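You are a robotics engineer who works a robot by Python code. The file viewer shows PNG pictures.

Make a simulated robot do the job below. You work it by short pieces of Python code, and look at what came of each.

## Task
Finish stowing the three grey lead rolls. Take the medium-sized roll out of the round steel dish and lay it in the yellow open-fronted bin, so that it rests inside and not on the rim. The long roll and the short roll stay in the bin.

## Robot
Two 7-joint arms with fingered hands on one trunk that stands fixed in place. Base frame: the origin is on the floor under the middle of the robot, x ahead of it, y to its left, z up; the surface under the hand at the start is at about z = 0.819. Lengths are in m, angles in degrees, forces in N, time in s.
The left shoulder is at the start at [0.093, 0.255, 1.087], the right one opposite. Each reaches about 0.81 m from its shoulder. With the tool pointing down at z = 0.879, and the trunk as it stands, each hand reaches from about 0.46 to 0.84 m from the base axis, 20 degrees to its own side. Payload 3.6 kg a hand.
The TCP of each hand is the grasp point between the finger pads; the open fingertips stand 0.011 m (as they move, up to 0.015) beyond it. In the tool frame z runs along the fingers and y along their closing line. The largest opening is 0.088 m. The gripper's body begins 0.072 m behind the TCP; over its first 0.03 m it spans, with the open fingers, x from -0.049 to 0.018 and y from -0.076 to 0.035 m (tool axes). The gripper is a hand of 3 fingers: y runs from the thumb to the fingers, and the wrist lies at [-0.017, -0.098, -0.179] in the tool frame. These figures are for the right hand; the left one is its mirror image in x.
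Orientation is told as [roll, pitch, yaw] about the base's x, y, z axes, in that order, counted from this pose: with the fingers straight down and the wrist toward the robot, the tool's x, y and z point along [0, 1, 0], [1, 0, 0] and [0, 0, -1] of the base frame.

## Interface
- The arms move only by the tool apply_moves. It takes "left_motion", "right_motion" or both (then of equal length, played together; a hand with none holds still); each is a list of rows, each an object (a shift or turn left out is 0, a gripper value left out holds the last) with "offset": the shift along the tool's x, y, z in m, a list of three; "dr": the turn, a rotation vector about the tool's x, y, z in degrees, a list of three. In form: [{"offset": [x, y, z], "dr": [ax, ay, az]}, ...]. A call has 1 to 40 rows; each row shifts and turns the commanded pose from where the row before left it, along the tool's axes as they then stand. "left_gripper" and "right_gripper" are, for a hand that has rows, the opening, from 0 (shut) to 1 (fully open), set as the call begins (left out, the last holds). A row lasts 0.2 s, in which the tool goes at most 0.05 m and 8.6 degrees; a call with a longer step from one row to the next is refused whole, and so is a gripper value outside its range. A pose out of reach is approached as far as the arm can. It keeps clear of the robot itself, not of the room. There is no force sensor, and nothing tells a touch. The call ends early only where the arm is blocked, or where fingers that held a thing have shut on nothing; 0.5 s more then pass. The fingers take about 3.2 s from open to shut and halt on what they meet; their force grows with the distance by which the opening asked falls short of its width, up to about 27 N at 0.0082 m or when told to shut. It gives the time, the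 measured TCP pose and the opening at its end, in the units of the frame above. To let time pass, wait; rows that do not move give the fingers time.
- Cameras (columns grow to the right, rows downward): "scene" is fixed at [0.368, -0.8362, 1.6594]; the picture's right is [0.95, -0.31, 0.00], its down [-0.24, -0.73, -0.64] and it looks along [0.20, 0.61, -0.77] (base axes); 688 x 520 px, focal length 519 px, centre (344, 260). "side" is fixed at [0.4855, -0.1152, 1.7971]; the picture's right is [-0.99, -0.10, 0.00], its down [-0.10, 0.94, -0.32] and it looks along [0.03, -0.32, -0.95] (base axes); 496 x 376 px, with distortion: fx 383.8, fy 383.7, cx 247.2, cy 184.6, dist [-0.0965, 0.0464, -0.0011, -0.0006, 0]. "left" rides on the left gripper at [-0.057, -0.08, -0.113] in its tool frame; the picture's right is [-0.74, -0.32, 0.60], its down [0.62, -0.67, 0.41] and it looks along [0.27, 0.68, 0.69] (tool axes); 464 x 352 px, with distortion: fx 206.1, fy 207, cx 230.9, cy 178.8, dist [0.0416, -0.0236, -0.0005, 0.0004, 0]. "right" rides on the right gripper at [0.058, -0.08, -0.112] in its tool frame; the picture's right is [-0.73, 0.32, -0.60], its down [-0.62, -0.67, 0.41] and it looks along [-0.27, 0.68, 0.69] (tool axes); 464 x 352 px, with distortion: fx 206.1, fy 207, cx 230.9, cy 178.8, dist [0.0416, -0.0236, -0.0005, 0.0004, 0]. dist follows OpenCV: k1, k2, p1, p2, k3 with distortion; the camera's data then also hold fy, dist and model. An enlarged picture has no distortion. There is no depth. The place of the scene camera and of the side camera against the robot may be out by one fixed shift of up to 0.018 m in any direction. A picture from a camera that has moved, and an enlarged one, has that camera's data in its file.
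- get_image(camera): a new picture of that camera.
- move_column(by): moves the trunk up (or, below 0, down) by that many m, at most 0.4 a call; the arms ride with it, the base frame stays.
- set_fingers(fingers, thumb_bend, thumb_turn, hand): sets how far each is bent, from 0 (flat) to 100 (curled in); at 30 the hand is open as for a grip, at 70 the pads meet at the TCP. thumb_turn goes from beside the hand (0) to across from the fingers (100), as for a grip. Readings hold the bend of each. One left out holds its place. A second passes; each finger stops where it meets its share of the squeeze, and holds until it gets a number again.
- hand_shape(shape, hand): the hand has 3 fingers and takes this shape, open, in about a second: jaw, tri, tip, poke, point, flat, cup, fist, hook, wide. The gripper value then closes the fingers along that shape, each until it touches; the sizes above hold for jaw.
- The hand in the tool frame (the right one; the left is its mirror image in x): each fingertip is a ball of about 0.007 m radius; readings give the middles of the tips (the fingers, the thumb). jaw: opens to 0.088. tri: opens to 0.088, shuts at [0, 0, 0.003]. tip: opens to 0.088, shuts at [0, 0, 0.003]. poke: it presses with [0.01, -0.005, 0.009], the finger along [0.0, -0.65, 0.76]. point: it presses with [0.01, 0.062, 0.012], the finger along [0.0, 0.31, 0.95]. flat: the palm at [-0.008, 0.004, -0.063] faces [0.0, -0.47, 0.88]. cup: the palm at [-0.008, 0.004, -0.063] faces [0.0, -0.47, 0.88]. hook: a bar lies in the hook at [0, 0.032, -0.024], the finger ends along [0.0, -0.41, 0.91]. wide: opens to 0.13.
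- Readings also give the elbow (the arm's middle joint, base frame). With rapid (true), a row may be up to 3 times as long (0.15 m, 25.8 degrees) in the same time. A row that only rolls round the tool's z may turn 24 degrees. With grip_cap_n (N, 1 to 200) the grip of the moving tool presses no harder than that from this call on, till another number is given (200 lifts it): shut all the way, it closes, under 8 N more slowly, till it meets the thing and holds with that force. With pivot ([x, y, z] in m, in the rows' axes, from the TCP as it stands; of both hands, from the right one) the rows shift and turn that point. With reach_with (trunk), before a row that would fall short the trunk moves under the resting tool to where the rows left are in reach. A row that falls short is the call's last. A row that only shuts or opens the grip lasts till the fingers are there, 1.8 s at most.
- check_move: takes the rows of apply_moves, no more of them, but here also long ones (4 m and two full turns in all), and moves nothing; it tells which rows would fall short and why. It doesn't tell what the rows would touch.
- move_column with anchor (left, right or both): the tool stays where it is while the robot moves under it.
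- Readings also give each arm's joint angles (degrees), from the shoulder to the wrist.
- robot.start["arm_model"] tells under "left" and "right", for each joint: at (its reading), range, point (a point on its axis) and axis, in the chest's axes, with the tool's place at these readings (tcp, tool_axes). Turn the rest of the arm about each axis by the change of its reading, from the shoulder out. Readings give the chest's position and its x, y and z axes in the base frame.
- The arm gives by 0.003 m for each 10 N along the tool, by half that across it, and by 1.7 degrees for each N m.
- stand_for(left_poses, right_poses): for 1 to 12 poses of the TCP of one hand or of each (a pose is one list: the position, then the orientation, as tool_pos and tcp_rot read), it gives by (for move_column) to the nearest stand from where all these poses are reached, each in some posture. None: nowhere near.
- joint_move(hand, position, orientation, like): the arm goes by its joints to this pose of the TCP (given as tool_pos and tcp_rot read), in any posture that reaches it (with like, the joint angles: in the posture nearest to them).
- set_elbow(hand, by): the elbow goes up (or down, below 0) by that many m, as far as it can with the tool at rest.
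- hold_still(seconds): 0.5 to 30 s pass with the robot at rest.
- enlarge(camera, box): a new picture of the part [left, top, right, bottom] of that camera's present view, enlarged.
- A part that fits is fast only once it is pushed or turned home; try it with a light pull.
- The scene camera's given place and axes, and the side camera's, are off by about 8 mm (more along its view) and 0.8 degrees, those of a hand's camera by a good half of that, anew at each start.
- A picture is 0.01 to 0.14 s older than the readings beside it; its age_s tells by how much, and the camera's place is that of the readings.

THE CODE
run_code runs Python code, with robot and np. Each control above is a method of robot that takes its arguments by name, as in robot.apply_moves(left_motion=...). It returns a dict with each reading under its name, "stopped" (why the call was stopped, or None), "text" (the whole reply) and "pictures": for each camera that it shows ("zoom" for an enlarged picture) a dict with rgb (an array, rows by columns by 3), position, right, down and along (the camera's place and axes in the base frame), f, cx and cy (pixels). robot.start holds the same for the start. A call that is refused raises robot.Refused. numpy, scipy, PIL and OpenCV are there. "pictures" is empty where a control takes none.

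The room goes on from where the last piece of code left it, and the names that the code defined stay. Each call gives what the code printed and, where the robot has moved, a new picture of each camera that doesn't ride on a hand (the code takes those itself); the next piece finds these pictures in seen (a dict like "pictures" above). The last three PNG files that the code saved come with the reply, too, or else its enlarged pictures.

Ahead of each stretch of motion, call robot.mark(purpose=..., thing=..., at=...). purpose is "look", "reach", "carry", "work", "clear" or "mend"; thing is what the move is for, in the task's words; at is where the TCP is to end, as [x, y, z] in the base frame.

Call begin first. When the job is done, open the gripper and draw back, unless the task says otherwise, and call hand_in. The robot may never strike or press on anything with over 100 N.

Request:
begin()

```text
The code runs in /workdir/runs/start0.
t: 0.0
left_tool_pos: [0.4708, -0.0789, 1.2499]
left_tcp_rot: [0.0, 0.0, 0.0]
left_opening: 0.0877
left_shape: jaw
left_bend: [30.0, 30.0, 97.0]
left_fingertips: [[-0.0103, 0.0506, 0.0031], [0.0097, 0.0511, 0.0029], [0.0001, -0.0511, 0.0015]]
left_joint angles: [133.9, -10.3, -59.5, 63.3, 70.8, -115.4, 68.1]
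left_elbow: [0.3369, 0.1736, 1.265]
right_tool_pos: [0.3419, -0.3662, 1.2035]
right_tcp_rot: [0.1, 0.2, 0.0]
right_opening: 0.0875
right_shape: jaw
right_bend: [30.0, 30.0, 97.0]
right_fingertips: [[0.01, 0.0514, 0.0028], [-0.0103, 0.0506, 0.0023], [-0.0007, -0.0511, 0.0003]]
right_joint angles: [43.9, 122.0, 15.0, 119.0, 122.5, -82.8, 32.4]
right_elbow: [0.0232, -0.5159, 1.247]
trunk travel left (down, up): [-0.232, 0.525]
chest position: [0.0772, -0.0026, 1.0908]
chest axes: [[0.9811, 0.0001, -0.1937], [0.0002, 1.0, 0.0014], [0.1937, -0.0015, 0.9811]]
at 0 s; pictures: scene, side
```

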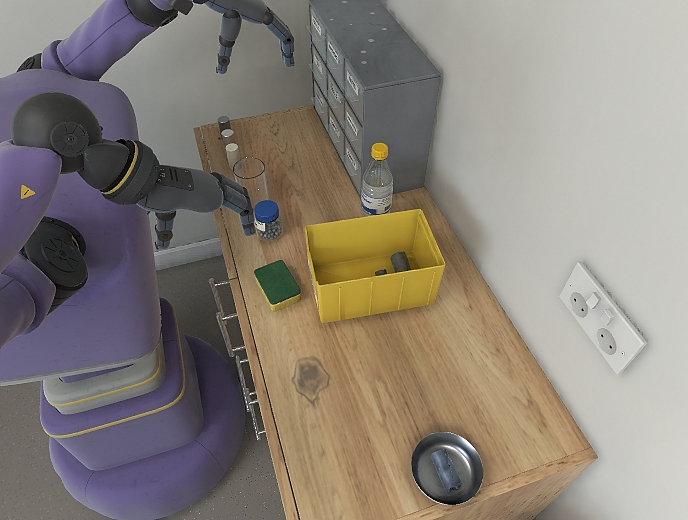

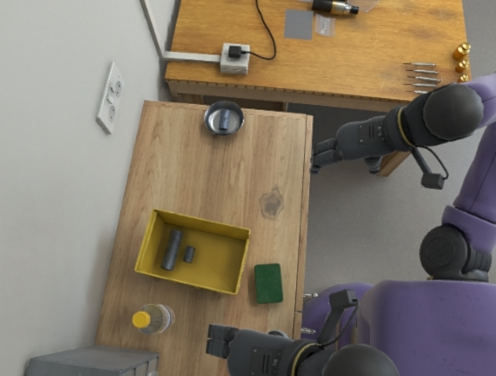

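```python
from PIL import Image
print(robot.start.keys())
for k,v in robot.start['pictures'].items():
    print(k,{a:b for a,b in v.items() if a!='rgb'})
print(robot.start['arm_model'])
Z={}
Z['sc_dish']=robot.enlarge(camera='scene',box=[395,420,505,515])['pictures']['zoom']
Z['si_dish']=robot.enlarge(camera='side',box=[184,86,264,150])['pictures']['zoom']
Z['si_bin']=robot.enlarge(camera='side',box=[120,190,280,310])['pictures']['zoom']
for k,v in Z.items():
    print(k,v['rgb'].shape,{a:b for a,b in v.items() if a!='rgb'})
    Image.fromarray(v['rgb']).save(k+'.png')
```

```text
dict_keys(['stopped', 'text', 't', 'left_tool_pos', 'left_tcp_rot', 'left_opening', 'left_shape', 'left_bend', 'left_fingertips', 'left_joint angles', 'left_elbow', 'right_tool_pos', 'right_tcp_rot', 'right_opening', 'right_shape', 'right_bend', 'right_fingertips', 'right_joint angles', 'right_elbow', 'trunk travel left (down, up)', 'chest position', 'chest axes', 'pictures', 'arm_model'])
scene {'position': array([ 0.368 , -0.8362,  1.6594]), 'right': array([ 0.9505, -0.3107,  0.    ]), 'down': array([-0.2389, -0.7308, -0.6394]), 'along': array([ 0.1987,  0.6078, -0.7688]), 'f': 519.1, 'cx': 344.0, 'cy': 260.0, 'age_s': 0.072}
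right {'position': array([ 0.2631, -0.3099,  1.3167]), 'right': array([ 0.3187, -0.7352,  0.5983]), 'down': array([-0.6647, -0.6233, -0.4119]), 'along': array([ 0.6757, -0.2664, -0.6873]), 'f': 206.1, 'cx': 230.9, 'cy': 178.8, 'fy': 207.0, 'dist': array([ 0.0416, -0.0236, -0.0005,  0.0004,  0.    ]), 'model': 'radial', 'age_s': 0.09}
left {'position': array([ 0.3918, -0.1378,  1.3625]), 'right': array([-0.319 , -0.7325, -0.6016]), 'down': array([-0.6658,  0.6248, -0.4077]), 'along': array([ 0.6744,  0.2705, -0.687 ]), 'f': 206.1, 'cx': 230.9, 'cy': 178.8, 'fy': 207.0, 'dist': array([ 0.0416, -0.0236, -0.0005,  0.0004,  0.    ]), 'model': 'radial', 'age_s': 0.093}
side {'position': array([ 0.4855, -0.1152,  1.7971]), 'right': array([-0.9947, -0.1033,  0.    ]), 'down': array([-0.0979,  0.943 , -0.3179]), 'along': array([ 0.0328, -0.3162, -0.9481]), 'f': 383.8, 'cx': 247.2, 'cy': 184.6, 'fy': 383.7, 'dist': array([-0.0965,  0.0464, -0.0011, -0.0006,  0.    ]), 'model': 'radial', 'age_s': 0.087}
{'left': {'at': [133.9, -10.27, -59.55, 63.28, 70.82, -115.45, 68.1], 'range': [[-66.0, 170.0], [-23.0, 147.0], [-147.0, 147.0], [2.0, 144.0], [-164.0, 164.0], [-115.0, 115.0], [-172.0, 172.0]], 'point': [[0.0167, 0.1882, 0.0002], [0.0167, 0.2562, 0.0001], [0.0829, 0.2396, 0.0641], [0.2237, 0.1761, 0.2212], [0.2394, 0.1055, 0.2853], [0.2206, -0.0585, 0.3908], [0.2617, -0.0585, 0.3542]], 'axis': [[-0.0003, -1.0, 0.0014], [-0.6956, 0.0012, 0.7184], [-0.7069, 0.1774, -0.6847], [0.5346, -0.4998, -0.6815], [0.0958, 0.837, -0.5388], [-0.6174, -0.3746, -0.6917], [-0.7462, 0.0006, 0.6657]], 'slides': [False, False, False, False, False, False, False], 'tcp': [0.3515, -0.0754, 0.2345], 'tool_axes': [[-0.0007, 1.0, -0.0017], [0.9807, 0.001, 0.1953], [0.1953, -0.0015, -0.9807]]}, 'right': {'at':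 [43.89, 121.96, 15.03, 119.01, 122.51, -82.76, 32.4], 'range': [[-66.0, 170.0], [-23.0, 147.0], [-147.0, 147.0], [2.0, 144.0], [-164.0, 164.0], [-115.0, 115.0], [-172.0, 172.0]], 'point': [[0.0166, -0.185, 0.0007], [0.0165, -0.253, 0.0008], [-0.0179, -0.3324, 0.0365], [-0.0826, -0.5135, 0.144], [-0.0243, -0.4841, 0.2153], [0.1034, -0.3799, 0.3211], [0.1444, -0.38, 0.2845]], 'axis': [[-0.0003, -1.0, 0.0014], [-0.7186, -0.0008, -0.6955], [-0.3684, -0.8477, 0.3816], [-0.756, 0.5121, 0.4077], [0.6518, 0.5321, 0.5404], [0.3559, -0.8439, 0.4015], [0.7464, -0.0018, -0.6655]], 'slides': [False, False, False, False, False, False, False], 'tcp': [0.2343, -0.3636, 0.1647], 'tool_axes': [[0.0007, 1.0, -0.0019], [0.9807, -0.0003, 0.1956], [0.1956, -0.002, -0.9807]]}}
sc_dish (520, 688, 3) {'position': array([ 0.368 , -0.8362,  1.6594]), 'right': array([ 0.9505, -0.3107,  0.    ]), 'down': array([-0.2389, -0.7308, -0.6394]), 'along': array([ 0.1987,  0.6078, -0.7688]), 'f': 2841.4, 'cx': -236.2, 'cy': -875.8, 'age_s': 0.072}
si_dish (375, 496, 3) {'position': array([ 0.4855, -0.1152,  1.7971]), 'right': array([-0.9947, -0.1033,  0.    ]), 'down': array([-0.0979,  0.943 , -0.3179]), 'along': array([ 0.0328, -0.3162, -0.9481]), 'f': 2224.1, 'cx': 383.5, 'cy': 575.9, 'age_s': 0.087}
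si_bin (375, 496, 3) {'position': array([ 0.4855, -0.1152,  1.7971]), 'right': array([-0.9947, -0.1033,  0.    ]), 'down': array([-0.0979,  0.943 , -0.3179]), 'along': array([ 0.0328, -0.3162, -0.9481]), 'f': 1168.4, 'cx': 394.9, 'cy': -15.6, 'age_s': 0.087}
at 0 s; pictures: sc_dish.png, si_dish.png, si_bin.png
```

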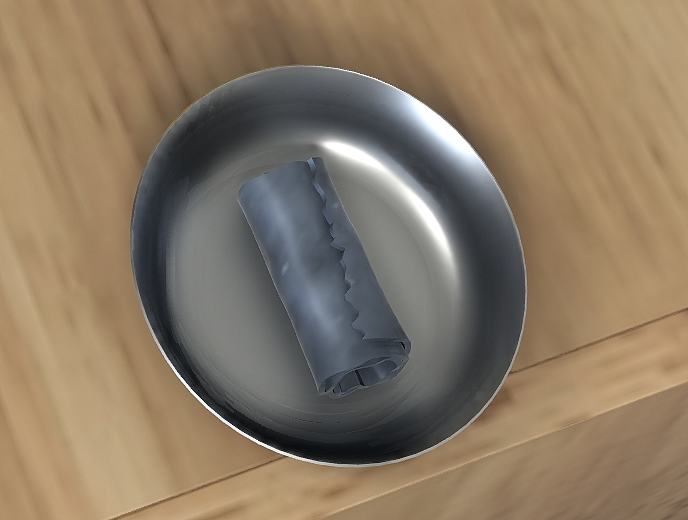

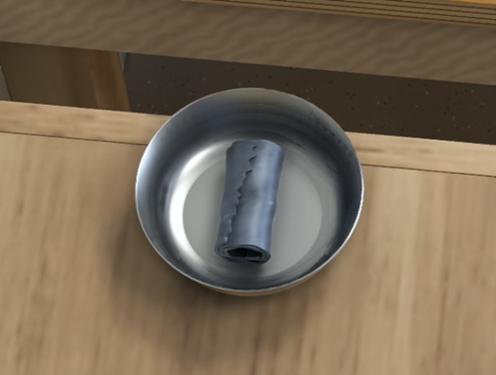

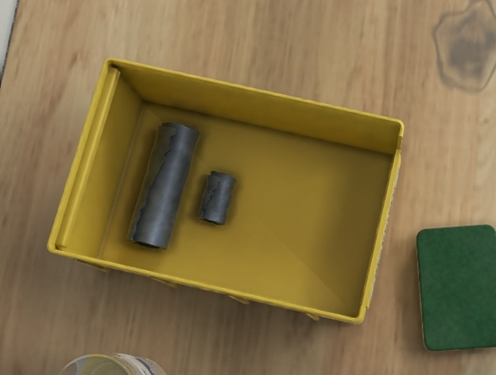

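```python
Z['sc_bin']=robot.enlarge(camera='scene',box=[290,195,460,330])['pictures']['zoom']
Z['r0']=robot.get_image(camera='right')['pictures']['right']
Z['l0']=robot.get_image(camera='left')['pictures']['left']
for k in ['sc_bin','r0','l0']:
    v=Z[k]
    print(k,v['rgb'].shape,{a:b for a,b in v.items() if a!='rgb'})
    im=Image.fromarray(v['rgb'])
    if k!='sc_bin': im=im.resize((im.width*2,im.height*2),Image.LANCZOS)
    im.save(k+'.png')
```

```text
sc_bin (520, 688, 3) {'position': array([ 0.368 , -0.8362,  1.6594]), 'right': array([ 0.9505, -0.3107,  0.    ]), 'down': array([-0.2389, -0.7308, -0.6394]), 'along': array([ 0.1987,  0.6078, -0.7688]), 'f': 1999.5, 'cx': 224.6, 'cy': 250.4, 'age_s': 0.072}
r0 (352, 464, 3) {'position': array([ 0.2631, -0.3099,  1.3167]), 'right': array([ 0.3187, -0.7352,  0.5983]), 'down': array([-0.6647, -0.6233, -0.4119]), 'along': array([ 0.6757, -0.2664, -0.6873]), 'f': 206.1, 'cx': 230.9, 'cy': 178.8, 'fy': 207.0, 'dist': array([ 0.0416, -0.0236, -0.0005,  0.0004,  0.    ]), 'model': 'radial', 'age_s': 0.09}
l0 (352, 464, 3) {'position': array([ 0.3918, -0.1378,  1.3625]), 'right': array([-0.319 , -0.7325, -0.6016]), 'down': array([-0.6658,  0.6248, -0.4077]), 'along': array([ 0.6744,  0.2705, -0.687 ]), 'f': 206.1, 'cx': 230.9, 'cy': 178.8, 'fy': 207.0, 'dist': array([ 0.0416, -0.0236, -0.0005,  0.0004,  0.    ]), 'model': 'radial', 'age_s': 0.093}
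at 0 s; pictures: sc_bin.png, r0.png, l0.png
```

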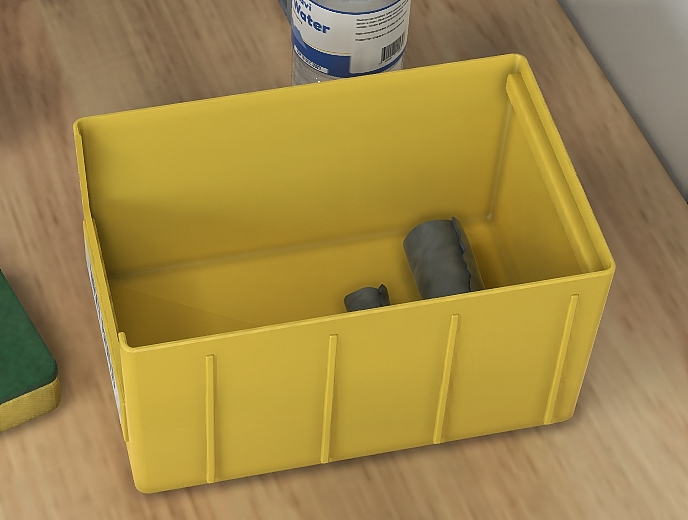

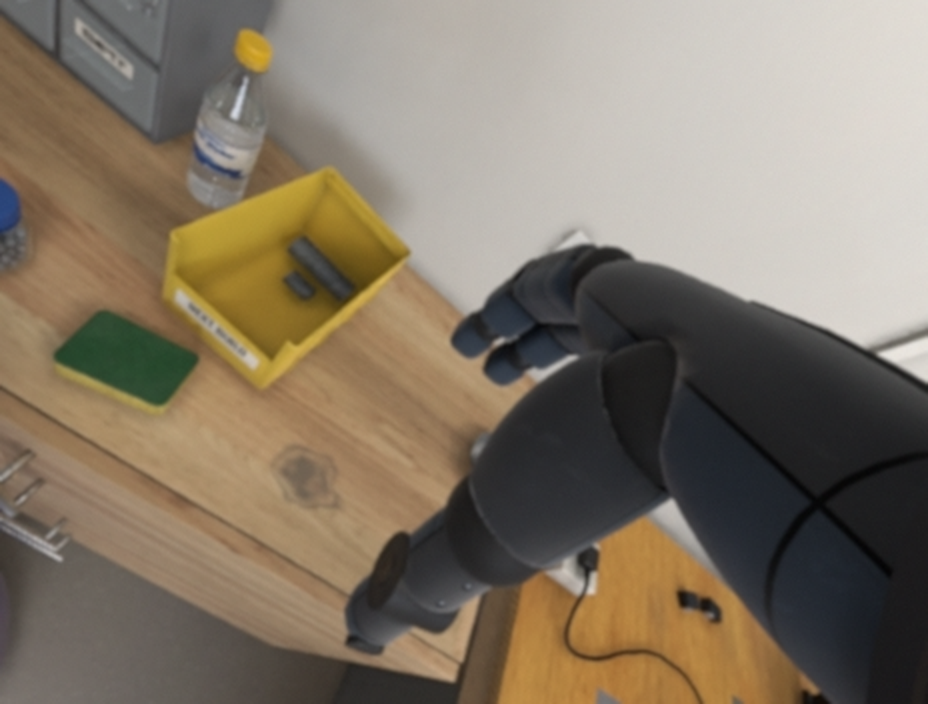

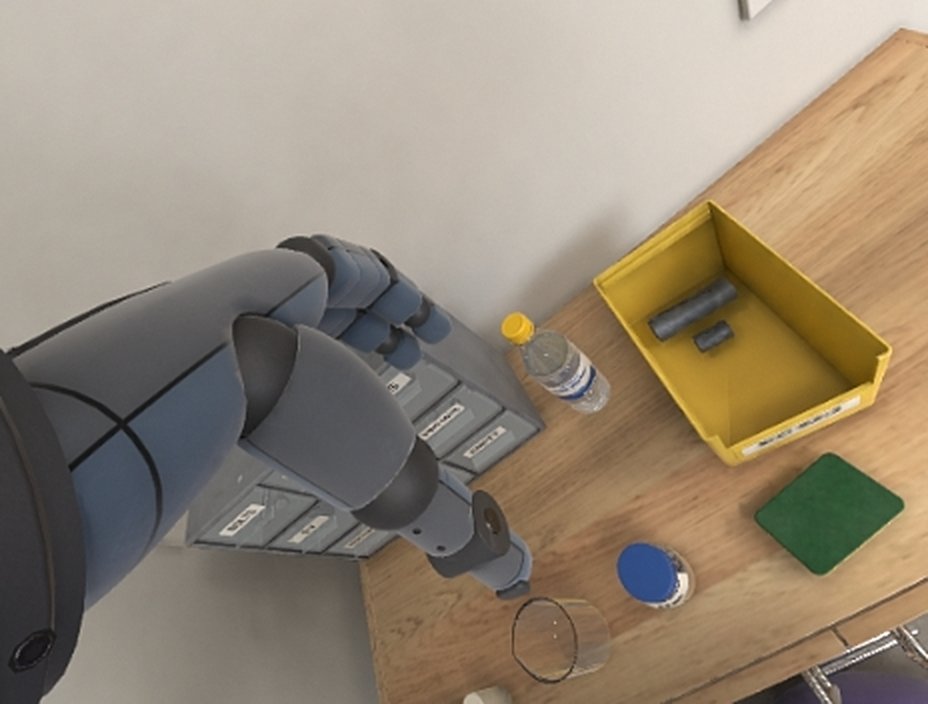

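```python
import cv2
from scipy.spatial.transform import Rotation as Rot
from scipy.optimize import least_squares
np.set_printoptions(precision=4,suppress=True)
def ray(c,uv):
    if 'dist' in c:
        K=np.array([[c['f'],0,c['cx']],[0,c.get('fy',c['f']),c['cy']],[0,0,1]])
        x,y=cv2.undistortPoints(np.array([[uv]],float),K,np.array(c['dist']))[0,0]
    else: x,y=(uv[0]-c['cx'])/c['f'],(uv[1]-c['cy'])/c['f']
    d=c['along']+x*c['right']+y*c['down']
    return np.array(c['position']),d/np.linalg.norm(d)
def proj(c,P):
    P=np.atleast_2d(P)-c['position']
    q=np.stack([P@c['right'],P@c['down'],P@c['along']],1)
    K=np.array([[c['f'],0,c['cx']],[0,c.get('fy',c['f']),c['cy']],[0,0,1]])
    return cv2.projectPoints(q,np.zeros(3),np.zeros(3),K,np.array(c.get('dist',np.zeros(5)),float))[0][:,0]
def tri(*obs):
    A=np.zeros((3,3));b=np.zeros(3);rs=[ray(c,u) for c,u in obs]
    for o,d in rs:
        M=np.eye(3)-np.outer(d,d);A+=M;b+=M@o
    P=np.linalg.solve(A,b)
    return P,[round(float(np.linalg.norm(np.cross(P-o,d))),4) for o,d in rs]
def onz(c,uv,z):
    o,d=ray(c,uv);return o+d*(z-o[2])/d[2]
h=lambda u,v:(u/2-.25,v/2-.25)
B={'NL':((77,122),(361,322),h(172,233),h(709,437)),'FL':((522,55),(48,250),h(329,168),h(595,281)),'FR':((614,269),(108,59),h(410,253),h(709,202)),'NR':((128,350),(403,122),h(297,346),h(890,349))}
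for k,(a,b,c,d) in B.items():
    print(k,tri((Z['sc_bin'],a),(Z['si_bin'],b)),tri((Z['r0'],c),(Z['l0'],d)),tri((Z['sc_bin'],a),(Z['si_bin'],b),(Z['r0'],c),(Z['l0'],d)))
print('roll end top far(-y)',tri((Z['sc_dish'],(365,358)),(Z['si_dish'],(256,140))))
print('roll end top near(+y)',tri((Z['sc_dish'],(277,167)),(Z['si_dish'],(243,244))))
print('dish ctr',tri((Z['sc_dish'],(329,266)),(Z['si_dish'],(250,190))))
rim_sc=[(300,66),(131,240),(200,98),(420,100),(500,190),(527,290),(500,390),(430,450),(350,466),(250,438),(170,360)]
rim_si=[(250,88),(136,190),(364,190),(245,292),(170,118),(330,120),(170,263),(330,260)]
for z in [.84,.85,.86,.87]:
    for c,r in ((Z['sc_dish'],rim_sc),(Z['si_dish'],rim_si)):
        P=np.array([onz(c,u,z) for u in r])
        s=least_squares(lambda p:np.hypot(P[:,0]-p[0],P[:,1]-p[1])-p[2],[*P.mean(0)[:2],.05])
        print(z,s.x,np.abs(s.fun).max())
S=robot.start['pictures']
print('table corner',tri((S['scene'],(597,458)),(S['side'],(144,100))),tri((S['scene'],(597,458)),(S['side'],(144,100)),(Z['l0'],h(903,28))))
print('stain',tri((S['scene'],(311,378)),(S['side'],(272,203))),tri((S['scene'],(311,378)),(S['side'],(272,203)),(Z['r0'],h(303,474))))
for n,u in [('short',(217,198)),('long',(165,186))]: print(n,onz(Z['si_bin'],u,.835))
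```

```text
NL (array([ 0.5137, -0.1495,  0.922 ]), [0.0001, 0.0001]) (array([ 0.5199, -0.1498,  0.9427]), [0.0082, 0.0082]) (array([ 0.5176, -0.1508,  0.9343]), [0.0091, 0.0047, 0.0077, 0.0122])
FL (array([ 0.7473, -0.1761,  0.9229]), [0.0003, 0.0003]) (array([ 0.7485, -0.1753,  0.9409]), [0.0072, 0.0072]) (array([ 0.747 , -0.1769,  0.9356]), [0.0087, 0.0035, 0.0061, 0.0109])
FR (array([ 0.7299, -0.3232,  0.924 ]), [0.0003, 0.0003]) (array([ 0.7386, -0.3222,  0.9336]), [0.0061, 0.0061]) (array([ 0.731 , -0.3227,  0.9343]), [0.0073, 0.0044, 0.0038, 0.0106])
NR (array([ 0.4978, -0.2975,  0.9239]), [0.0004, 0.0004]) (array([ 0.5067, -0.2948,  0.935 ]), [0.0066, 0.0066]) (array([ 0.5023, -0.2967,  0.9318]), [0.0077, 0.0042, 0.0057, 0.0108])
roll end top far(-y) (array([ 0.6043, -0.6574,  0.8266]), [0.0007, 0.0007])
roll end top near(+y) (array([ 0.6037, -0.6008,  0.8256]), [0.0008, 0.0008])
dish ctr (array([ 0.605 , -0.6309,  0.825 ]), [0.0003, 0.0003])
0.84 [ 0.602  -0.6323  0.0551] 0.00041589646241455003
0.84 [ 0.6033 -0.6236  0.0547] 0.0009924174960824483
0.85 [ 0.5991 -0.6348  0.0544] 0.00041082084044492123
0.85 [ 0.6021 -0.6183  0.0542] 0.0009820484906411173
0.86 [ 0.5963 -0.6373  0.0538] 0.0004057452186252003
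0.86 [ 0.6008 -0.613   0.0536] 0.0009716794853808219
0.87 [ 0.5934 -0.6398  0.0531] 0.0004006695967990817
0.87 [ 0.5996 -0.6077  0.053 ] 0.0009613104800790806
table corner (array([ 0.8564, -0.6845,  0.794 ]), [0.0005, 0.0005]) (array([ 0.8535, -0.6828,  0.8106]), [0.0073, 0.0067, 0.0098])
stain (array([ 0.4475, -0.4025,  0.8   ]), [0.0005, 0.0005]) (array([ 0.4484, -0.3975,  0.7951]), [0.0023, 0.0062, 0.008])
short [ 0.6446 -0.2377  0.835 ]
long [ 0.6885 -0.2429  0.835 ]
at 0 s; pictures: none, as the robot has not moved
```

```python
from PIL import ImageDraw
R0=np.array([[0,1,0],[1,0,0],[0,0,-1.]]).T
def RM(rpy): return Rot.from_euler('xyz',rpy,degrees=True).as_matrix()@R0
def tips(s,hn): return np.array(s[hn+'_tool_pos'])+np.array(s[hn+'_fingertips'])@RM(s[hn+'_tcp_rot']).T
def show(c,name,pts=None,sc=1):
    im=Image.fromarray(c['rgb'])
    if sc!=1: im=im.resize((im.width*sc,im.height*sc),Image.LANCZOS)
    d=ImageDraw.Draw(im)
    if pts is not None:
        for u,v in (proj(c,np.array(pts,float))+.5)*sc-.5: d.ellipse([u-2,v-2,u+2,v+2],outline='red')
    im.save(name+'.png')
T=np.vstack([tips(robot.start,'left'),tips(robot.start,'right')])
print(T)
Z['sc_r']=robot.enlarge(camera='scene',box=[140,160,280,265])['pictures']['zoom']
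Z['sc_l']=robot.enlarge(camera='scene',box=[195,0,315,90])['pictures']['zoom']
Z['si_r']=robot.enlarge(camera='side',box=[295,115,405,198])['pictures']['zoom']
for k in ['sc_r','sc_l','si_r']:
    show(Z[k],k,T); print(k,proj(Z[k],T))
```

```text
[[ 0.5214 -0.0892  1.2468]
 [ 0.5219 -0.0692  1.247 ]
 [ 0.4197 -0.0788  1.2484]
 [ 0.3933 -0.3562  1.2005]
 [ 0.3925 -0.3765  1.201 ]
 [ 0.2908 -0.3669  1.2034]]
sc_r [[ 727.9431 -520.8041]
 [ 714.0371 -552.3136]
 [ 398.6921 -489.4669]
 [ 511.1892  244.2755]
 [ 523.4995  298.2541]
 [ 101.3495  357.9729]]
sc_l [[ 533.9801  307.4486]
 [ 517.7561  270.6872]
 [ 149.8496  344.0091]
 [ 281.0976 1200.0515]
 [ 295.4598 1263.0273]
 [-197.054  1332.6999]]
si_r [[-336.5477  955.3379]
 [-346.6658 1025.7823]
 [  -5.2474 1029.7855]
 [  97.2806  237.6103]
 [ 102.0036  188.0312]
 [ 371.8759  234.7399]]
at 0 s; pictures: sc_r.png, sc_l.png, si_r.png
```

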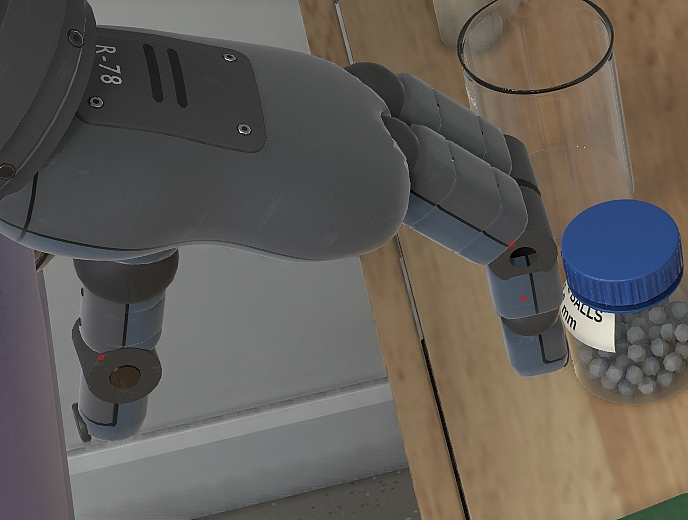

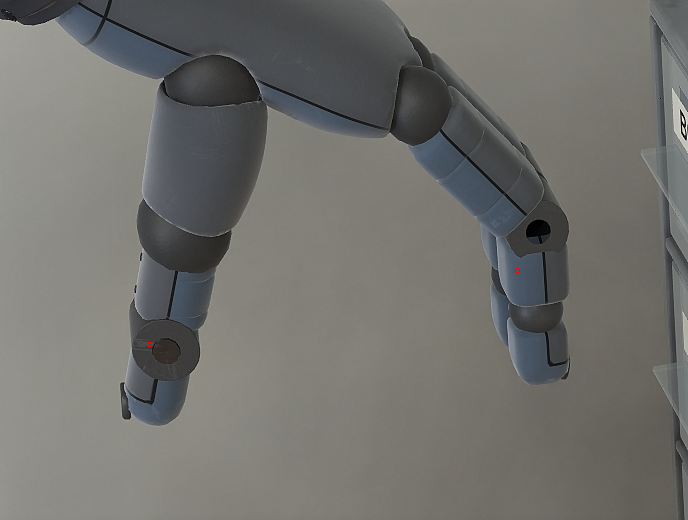

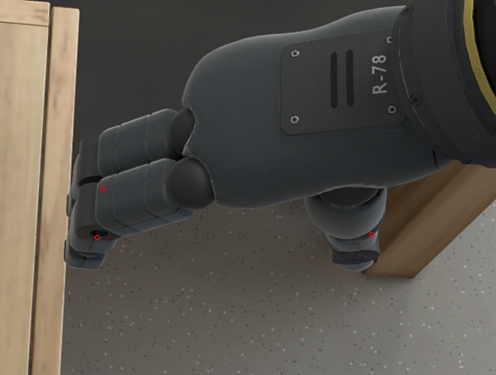

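```python
print(tri((Z['sc_r'],(115,418)),(Z['si_r'],(355,250)))[0]-T[5], tri((Z['sc_r'],(533,353)),(Z['si_r'],(88,203)))[0]-T[4])
Z['r0_bin']=robot.enlarge(camera='right',box=[15,70,215,222])['pictures']['zoom']
Z['l0_bin']=robot.enlarge(camera='left',box=[270,90,460,295])['pictures']['zoom']
show(Z['r0_bin'],'r0_bin',sc=2);show(Z['l0_bin'],'l0_bin',sc=2)
Z['sc_cor']=robot.enlarge(camera='scene',box=[400,250,688,520])['pictures']['zoom']
show(Z['sc_cor'],'sc_cor')
```

```text
[-0.0011 -0.0014 -0.0201] [ 0.0009 -0.0012 -0.0189]
at 0 s; pictures: r0_bin.png, l0_bin.png, sc_cor.png
```

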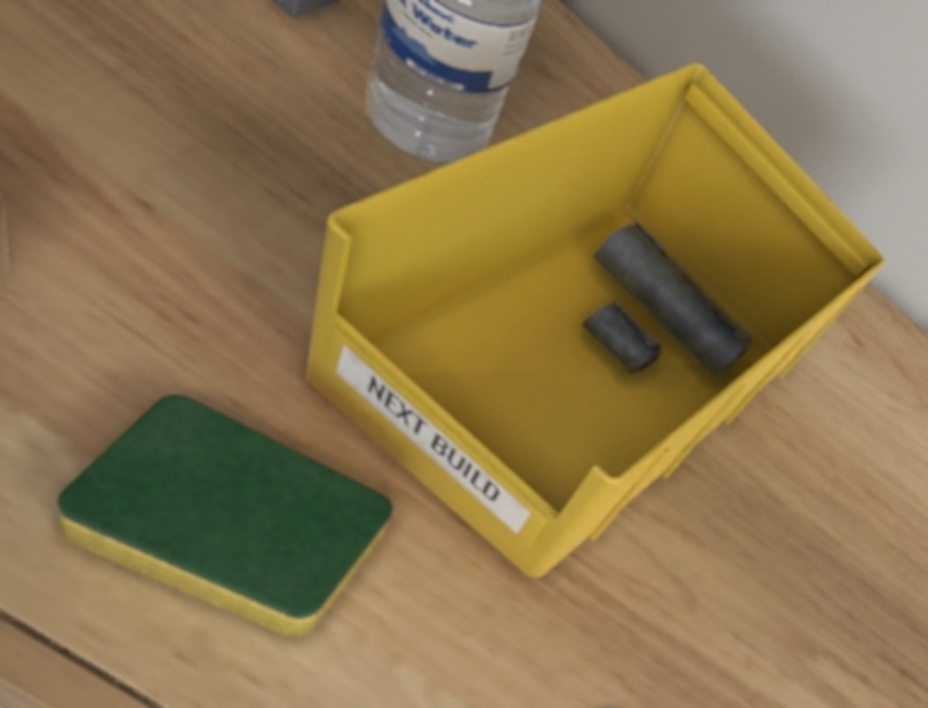

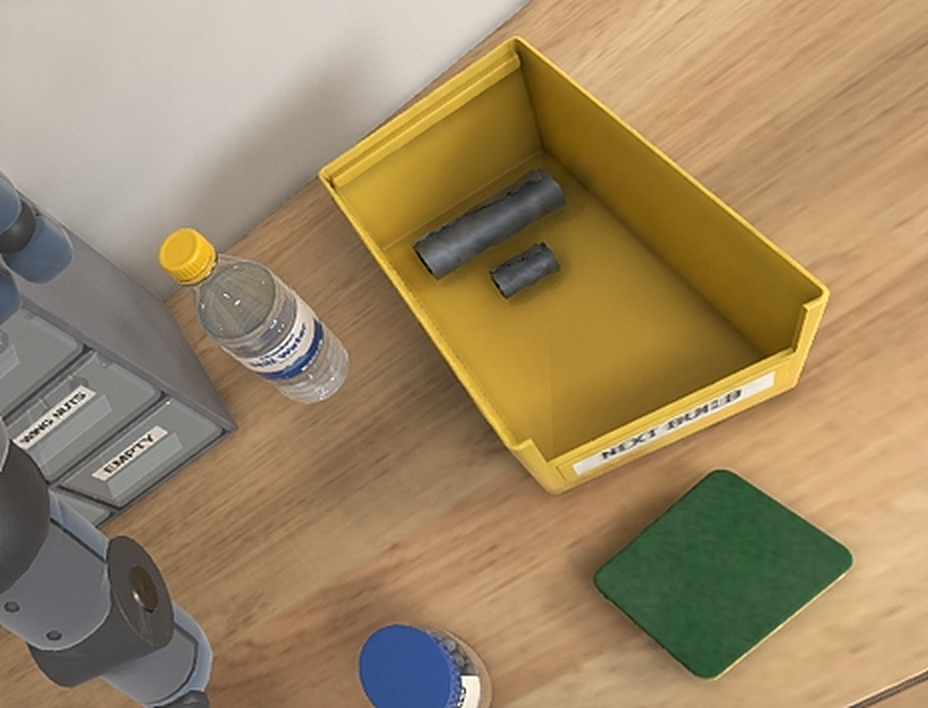

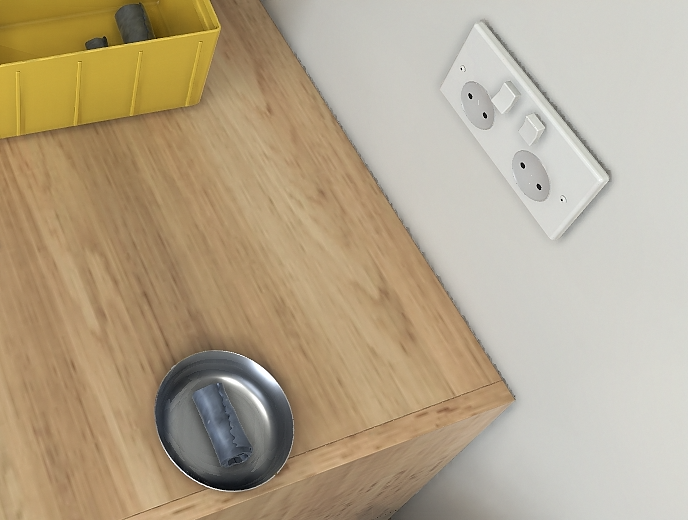

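```python
CAM=lambda k:{'sc':0,'si':1,'r0':2,'l0':3}[k[:2]]
Z['sc']=S['scene'];Z['si']=S['side']
def corr(c,p):
    c=dict(c);R=Rot.from_rotvec(p[3:]).as_matrix()
    c['position']=c['position']+p[:3]
    for a in('right','down','along'): c[a]=R@c[a]
    return c
obs={'NL':[('sc_bin',(77,122)),('si_bin',(361,322)),('r0_bin',h(331,217)),('l0_bin',h(514,447))],
'FL':[('sc_bin',(522,56)),('si_bin',(49,250)),('r0_bin',h(699,65)),('l0_bin',h(320,175))],
'FR':[('sc_bin',(613,269)),('si_bin',(108,60)),('r0_bin',h(882,261)),('l0_bin',h(517,38))],
'NR':[('sc_bin',(129,350)),('si_bin',(402,122)),('r0_bin',h(613,481)),('l0_bin',h(827,294))],
'stain':[('sc',(311,378)),('si',(272,203)),('r0',h(303,474))],
'corner':[('sc_cor',(515,399)),('si',(144,100)),('l0',h(903,28))],
'short':[('si_bin',(217,198)),('r0_bin',h(622,337)),('l0_bin',h(524,270))],
'long':[('si_bin',(165,186)),('r0_bin',h(673,297)),('l0_bin',h(489,223))],
'cap':[('sc',(380,149)),('si',(140.5,319.5)),('r0',h(254,46)),('l0_bin',h(183,252))],
'frontL':[('sc_bin',(91,219)),('r0_bin',h(338,313)),('l0_bin',h(549,461))],
'frontR':[('r0_bin',h(556,514)),('l0_bin',h(796,350))],
'lipL':[('r0_bin',h(349,236)),('l0_bin',h(531,439))],
'lipR':[('sc_bin',(121,333)),('r0_bin',h(596,466)),('l0_bin',h(806,305))],
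}
known=[('sc_r',(533,353),T[4]),('sc_r',(115,418),T[5]),('sc_l',(536,363),T[0]),('sc_l',(157,403),T[2]),('si_r',(86,252),T[3]),('si_r',(355,250),T[5])]
names=list(obs)
P0=np.array([tri(*[(Z[k],u) for k,u in obs[n]])[0] for n in names])
def res(x):
    cp=x[:24].reshape(4,6);sh=x[24:27];P=x[27:].reshape(-1,3);r=[]
    for n,p in zip(names,P):
        for k,u in obs[n]:
            o,d=ray(corr(Z[k],cp[CAM(k)]),u); r+=list(np.cross(p-o,d)/(.003 if n in('stain','corner','cap') else .0012))
        if n in('stain','corner'): r.append((p[2]-.819)/.002)
    for k,u,p in known:
        o,d=ray(corr(Z[k],cp[CAM(k)]),u); r+=list(np.cross(p-o,d)/.0015)
    r+=list((P[:4,2]-P[:4,2].mean())/.001)
    for i in range(4):
        r+=list((cp[i,:3]-(sh if i<2 else 0))/(.006 if i<2 else .003))+list(cp[i,3:]/np.radians(.6 if i<2 else .4))
    r+=list(sh/.011)
    return np.array(r)
sol=least_squares(res,np.r_[np.zeros(27),P0.ravel()])
CP=sol.x[:24].reshape(4,6);print(CP[:,:3],np.degrees(CP[:,3:]),np.abs(sol.fun).max())
PT=dict(zip(names,sol.x[27:].reshape(-1,3)))
for n in names: print(n,PT[n])
C=lambda k:corr(Z[k],CP[CAM(k)])
print('roll top',tri((C('sc_dish'),(365,358)),(C('si_dish'),(256,140))),tri((C('sc_dish'),(277,167)),(C('si_dish'),(243,244))))
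def rr(p):
    P=np.array([onz(C('sc_dish'),u,p[2]) for u in rim_sc]+[onz(C('si_dish'),u,p[2]) for u in rim_si])
    return np.hypot(P[:,0]-p[0],P[:,1]-p[1])-p[3]
s=least_squares(rr,[.6,-.63,.85,.055]);print('dish',s.x,np.abs(s.fun).max());DISH=s.x
sil=[('sc_dish',(240,200)),('sc_dish',(275,285)),('sc_dish',(314,380)),('sc_dish',(330,178)),('sc_dish',(365,255)),('sc_dish',(403,328)),('si_dish',(226,160)),('si_dish',(217,238)),('si_dish',(282,160)),('si_dish',(271,240))]
def rc(p):
    a=np.array([-np.sin(p[2]),np.cos(p[2]),0]);c=np.array([p[0],-.63,p[1]]);r=[]
    for k,u in sil:
        o,d=ray(C(k),u);n=np.cross(a,d);n/=np.linalg.norm(n);r.append(abs((o-c)@n)-p[3])
    return r+[(p[1]-p[3]-.8215)*.3]
s=least_squares(rc,[.604,.834,0,.0125]);print('roll x,z,yaw,r',s.x,np.degrees(s.x[2]),s.fun)
Z['si_cam']=robot.enlarge(camera='side',box=[300,70,496,215])['pictures']['zoom'];show(C('si_cam'),'si_cam',[Z['r0']['position']],2)
Z['si_cam2']=robot.enlarge(camera='side',box=[190,260,420,376])['pictures']['zoom'];show(C('si_cam2'),'si_cam2',[Z['l0']['position']],2)
Z['sc_cam']=robot.enlarge(camera='scene',box=[0,0,330,260])['pictures']['zoom'];show(C('sc_cam'),'sc_cam',[Z['r0']['position'],Z['l0']['position']])
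```

```text
[[-0.002   0.0061  0.0086]
 [-0.0002 -0.0035  0.0118]
 [ 0.0018 -0.0016  0.001 ]
 [-0.0083 -0.      0.0027]] [[ 0.2832  0.0486 -0.3795]
 [ 0.1352  0.0372 -0.3485]
 [-0.6885 -0.2198  0.275 ]
 [ 0.0625  0.4763  0.0379]] 2.761696193580869
NL [ 0.5134 -0.1513  0.9447]
FL [ 0.7428 -0.1784  0.9442]
FR [ 0.725  -0.3232  0.9445]
NR [ 0.4969 -0.2964  0.9445]
stain [ 0.4461 -0.397   0.8192]
corner [ 0.8466 -0.6801  0.8191]
short [ 0.6449 -0.2411  0.8351]
long [ 0.6867 -0.2462  0.8445]
cap [ 0.6888 -0.0794  1.0325]
frontL [ 0.5152 -0.1628  0.8852]
frontR [ 0.497  -0.2859  0.892 ]
lipL [ 0.5133 -0.1605  0.9428]
lipR [ 0.4966 -0.2869  0.9461]
roll top (array([ 0.5986, -0.652 ,  0.8503]), [0.0006, 0.0006]) (array([ 0.5984, -0.5962,  0.8494]), [0.0007, 0.0007])
dish [ 0.5994 -0.6245  0.8527  0.0548] 0.0010317843846171793
roll x,z,yaw,r [ 0.6007  0.8361 -0.0012  0.0135] -0.06809258545499672 [-0.0005  0.      0.0007 -0.0001 -0.0002  0.001   0.     -0.0008  0.0001
 -0.0003  0.0003]
at 0 s; pictures: si_cam.png, si_cam2.png, sc_cam.png
```

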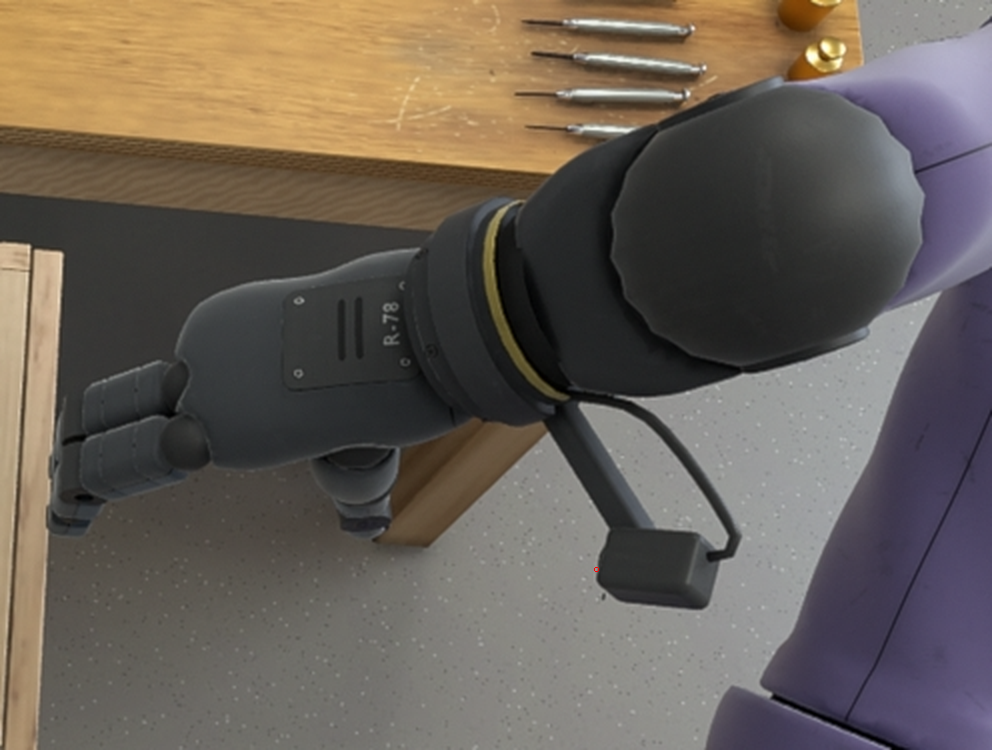

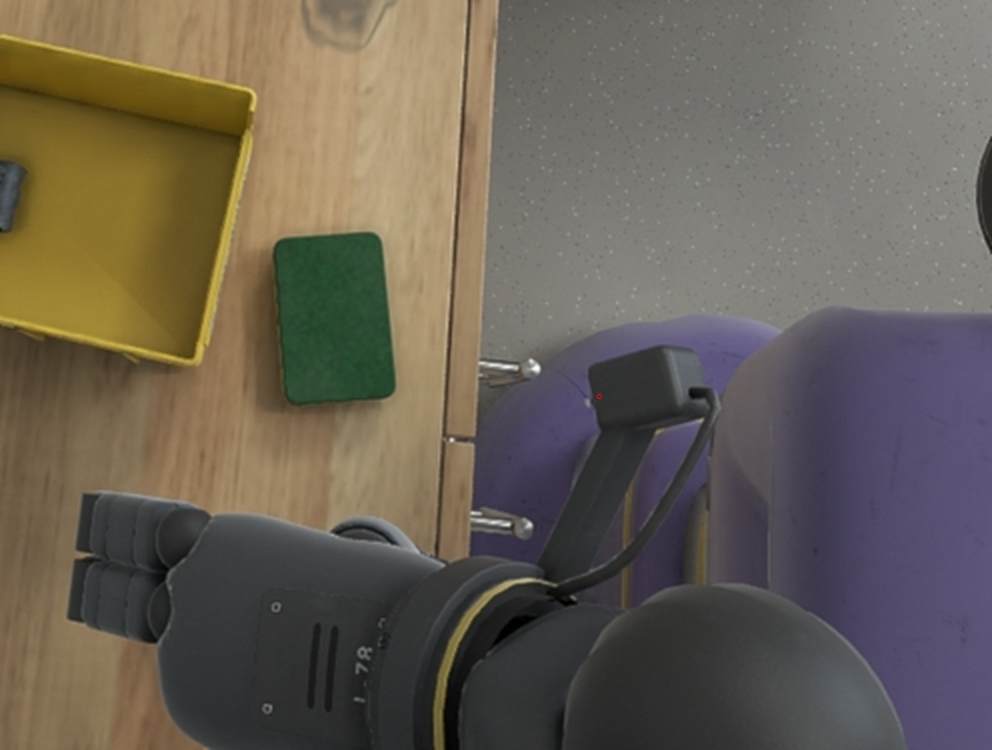

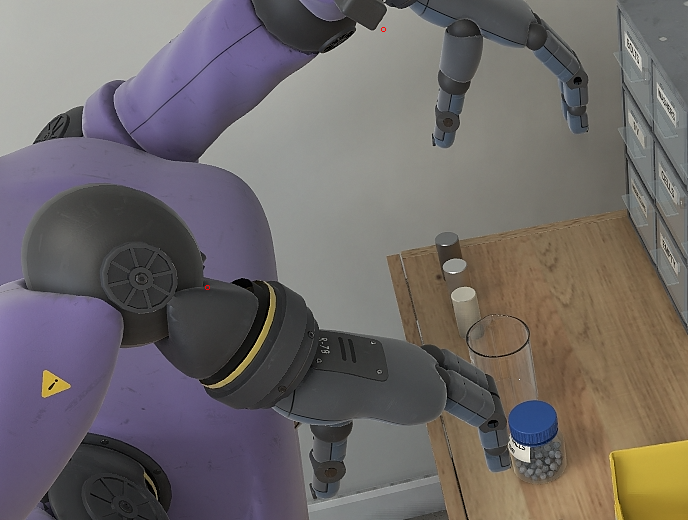

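```python
from scipy.spatial.transform import Slerp
from scipy.special import comb
def bez(ctrl,n,ease=True):
    ctrl=np.array(ctrl,float);m=len(ctrl)-1;t=np.linspace(0,1,600)
    P=sum(comb(m,i)*((t**i*(1-t)**(m-i))[:,None])*ctrl[i] for i in range(m+1))
    return resample(P,n,ease)
def resample(P,n,ease=True,ramp=.28):
    s=np.r_[0,np.cumsum(np.linalg.norm(np.diff(P,axis=0),axis=1))];s/=s[-1]
    tt=np.linspace(0,1,1001)
    v=np.minimum(1,np.minimum(tt,1-tt)/ramp+.08) if ease else np.ones_like(tt)
    cs=np.cumsum(v);cs=(cs-cs[0])/(cs[-1]-cs[0])
    u=np.interp(np.arange(1,n+1)/n,tt,cs)
    return np.stack([np.interp(u,s,P[:,i]) for i in range(3)],1),u
def rows(p,R,Ps,Rs):
    out=[]
    for q,Q in zip(Ps,Rs):
        out.append({'offset':[float(a) for a in R.T@(q-p)],'dr':[float(a) for a in Rot.from_matrix(R.T@Q).as_rotvec(degrees=True)]})
        p,R=q,Q
    return out
def slerp(Ra,Rb,u): return Slerp([0,1],Rot.from_matrix([Ra,Rb]))(np.clip(u,0,1)).as_matrix()
cp_=np.array(robot.start['right_tool_pos']);cR=RM(robot.start['right_tcp_rot'])
G=np.array([.600,-.624,.839]);PRE=G+[0,0,.07]
Ps,u=bez([cp_,cp_+[.13,-.13,-.04],PRE+[0,0,.14],PRE],15)
Rs=slerp(cR,RM([0,0,0]),u)
r1=rows(cp_,cR,Ps,Rs);print([round(np.linalg.norm(r['offset']),3) for r in r1])
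allP=list(Ps)+[G,G+[0,0,.1],np.array([.58,-.4,1.0]),np.array([.58,-.232,.99]),np.array([.58,-.232,.84])]
allR=list(Rs)+[RM([0,0,0])]*3+[RM([0,5,5])]*2
print(RM([0,5,5])@np.array([.058,-.08,-.112]))
print(robot.check_move(right_motion=rows(cp_,cR,allP,allR))['text'])
print(robot.stand_for(right_poses=[[*G,0,0,0],[.58,-.232,.84,0,5,5]])['text'])
```

```text
[np.float64(0.009), np.float64(0.019), np.float64(0.03), np.float64(0.04), np.float64(0.044), np.float64(0.044), np.float64(0.044), np.float64(0.044), np.float64(0.044), np.float64(0.044), np.float64(0.044), np.float64(0.04), np.float64(0.029), np.float64(0.019), np.float64(0.009)]
[-0.0747  0.0517  0.1185]
every row is in reach
right fingertips at the last pose, as now bent (base frame): [[0.63, -0.218, 0.835], [0.632, -0.238, 0.835], [0.53, -0.237, 0.845]]
by: -0.2
at 0 s; pictures: scene, side
```

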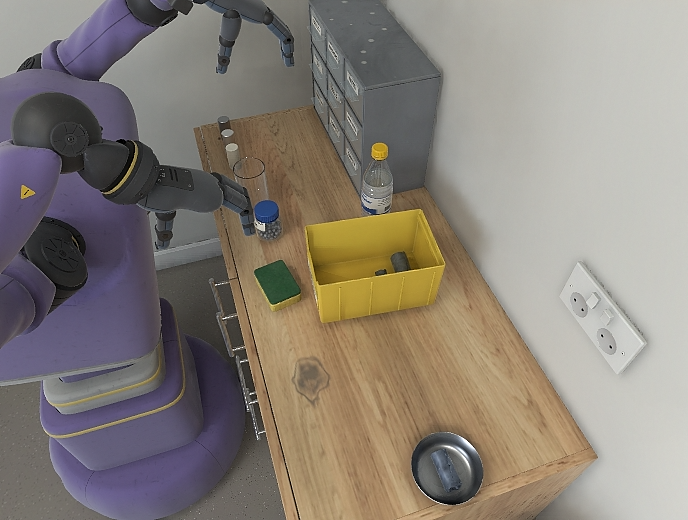

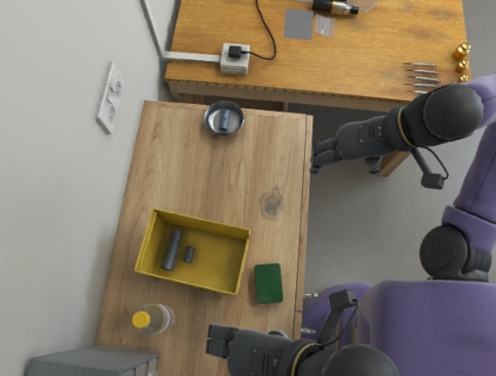

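```python
for p in [[*G,0,0,0],[*G,0,-5,0],[*G,0,-10,0],[*PRE,0,0,0],[.58,-.232,.84,0,5,5],[.58,-.232,.84,0,0,0],[.58,-.232,.99,0,5,5]]:
    print(np.array(p),robot.stand_for(right_poses=[[float(a) for a in p]])['text'])
for d in [(.01,-.01),(.02,-.02),(.03,-.03)]:
    print(d,robot.check_move(right_motion=rows(cp_,cR,list(Ps)+[G+[*d,0]],list(Rs)+[RM([0,0,0])]))['text'])
```

```text
[ 0.6   -0.624  0.839  0.     0.     0.   ] by: -0.2
[ 0.6   -0.624  0.839  0.    -5.     0.   ] by: -0.2
[  0.6    -0.624   0.839   0.    -10.      0.   ] by: -0.2
[ 0.6   -0.624  0.909  0.     0.     0.   ] by: -0.1
[ 0.58  -0.232  0.84   0.     5.     5.   ] by: 0.0
[ 0.58  -0.232  0.84   0.     0.     0.   ] by: 0.0
[ 0.58  -0.232  0.99   0.     5.     5.   ] by: 0.0
(0.01, -0.01) every row is in reach
right fingertips at the last pose, as now bent (base frame): [[0.662, -0.625, 0.839], [0.661, -0.645, 0.839], [0.559, -0.635, 0.841]]
(0.02, -0.02) right hand would fall short: row 16 (row 16: joint 1, 5 at its end (1 is at the shoulder); short by 0.011 m and 0.0 degrees; another posture of the arm reaches the last pose; with reach_with the robot looks for a place from which the rows are in reach)
right fingertips at the last pose, as now bent (base frame): [[0.672, -0.635, 0.839], [0.671, -0.655, 0.839], [0.569, -0.645, 0.841]]
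(0.03, -0.03) right hand would fall short: row 16 (row 16: joint 1, 5 at its end (1 is at the shoulder); short by 0.027 m and 0.0 degrees; the last pose is in reach with the trunk moved by -0.05 m; with reach_with the robot looks for a place from which the rows are in reach)
right fingertips at the last pose, as now bent (base frame): [[0.681, -0.645, 0.839], [0.681, -0.665, 0.839], [0.579, -0.655, 0.841]]
at 0 s; pictures: scene, side
```

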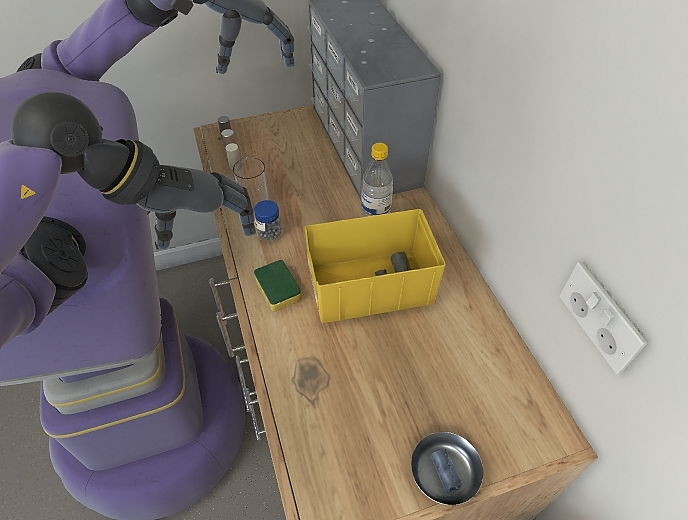

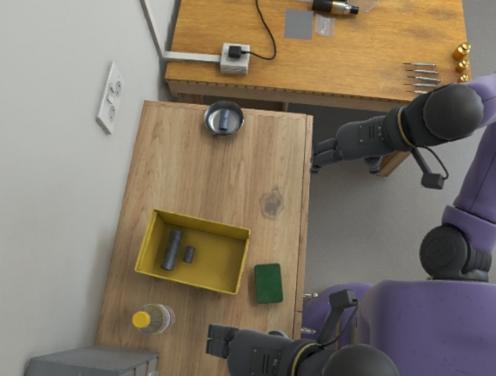

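```python
robot.mark(purpose='reach',thing='medium-sized lead roll',at=[float(a) for a in G])
r=robot.apply_moves(right_motion=r1,right_gripper=0.55);print(r['text'])
cp_,cR=Ps[-1],Rs[-1]
Z['r0_a']=robot.get_image(camera='right')['pictures']['right']
Z['sc_a']=robot.enlarge(camera='scene',box=[380,400,540,520])['pictures']['zoom']
Z['si_a']=robot.enlarge(camera='side',box=[174,70,284,153])['pictures']['zoom']
Tn=tips(r,'right')
ang=np.linspace(0,2*np.pi,24,endpoint=False)
rimP=np.stack([DISH[0]+DISH[3]*np.cos(ang),DISH[1]+DISH[3]*np.sin(ang),0*ang+DISH[2]],1)
pts=np.vstack([Tn,rimP,[[.6,-.652,.8495],[.6,-.596,.8495]]])
show(C('r0_a'),'r0_a',pts,2);show(C('sc_a'),'sc_a',pts);show(C('si_a'),'si_a',pts,2)
```

```text
t: 4.0
left_tool_pos: [0.4706, -0.0786, 1.2499]
left_tcp_rot: [0.0, 0.0, 0.1]
left_opening: 0.0877
left_shape: jaw
left_bend: [30.0, 30.0, 97.0]
left_fingertips: [[-0.0103, 0.0506, 0.0031], [0.0097, 0.0511, 0.0029], [0.0001, -0.0511, 0.0015]]
left_joint angles: [133.9, -10.2, -59.5, 63.6, 70.9, -115.6, 68.3]
left_elbow: [0.34, 0.1764, 1.2663]
right_tool_pos: [0.5995, -0.6232, 0.9129]
right_tcp_rot: [0.1, 0.0, 0.0]
right_opening: 0.0466
right_shape: jaw
right_bend: [48.0, 49.0, 100.0]
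right_fingertips: [[0.01, 0.0309, 0.0036], [-0.0096, 0.0309, 0.0042], [-0.0003, -0.032, 0.0019]]
right_joint angles: [-46.8, 116.4, 33.7, 55.8, 133.2, -41.9, -26.7]
right_elbow: [0.2351, -0.528, 1.1507]
right joints allow a turn about the tool's z of: [110.0, -20.0]
trunk travel left (down, up): [-0.232, 0.525]
chest position: [0.0783, -0.0024, 1.0899]
chest axes: [[0.9809, 0.0004, -0.1944], [0.0, 1.0, 0.0018], [0.1944, -0.0018, 0.9809]]
at 4 s; pictures: scene, side, r0_a.png, sc_a.png, si_a.png
```

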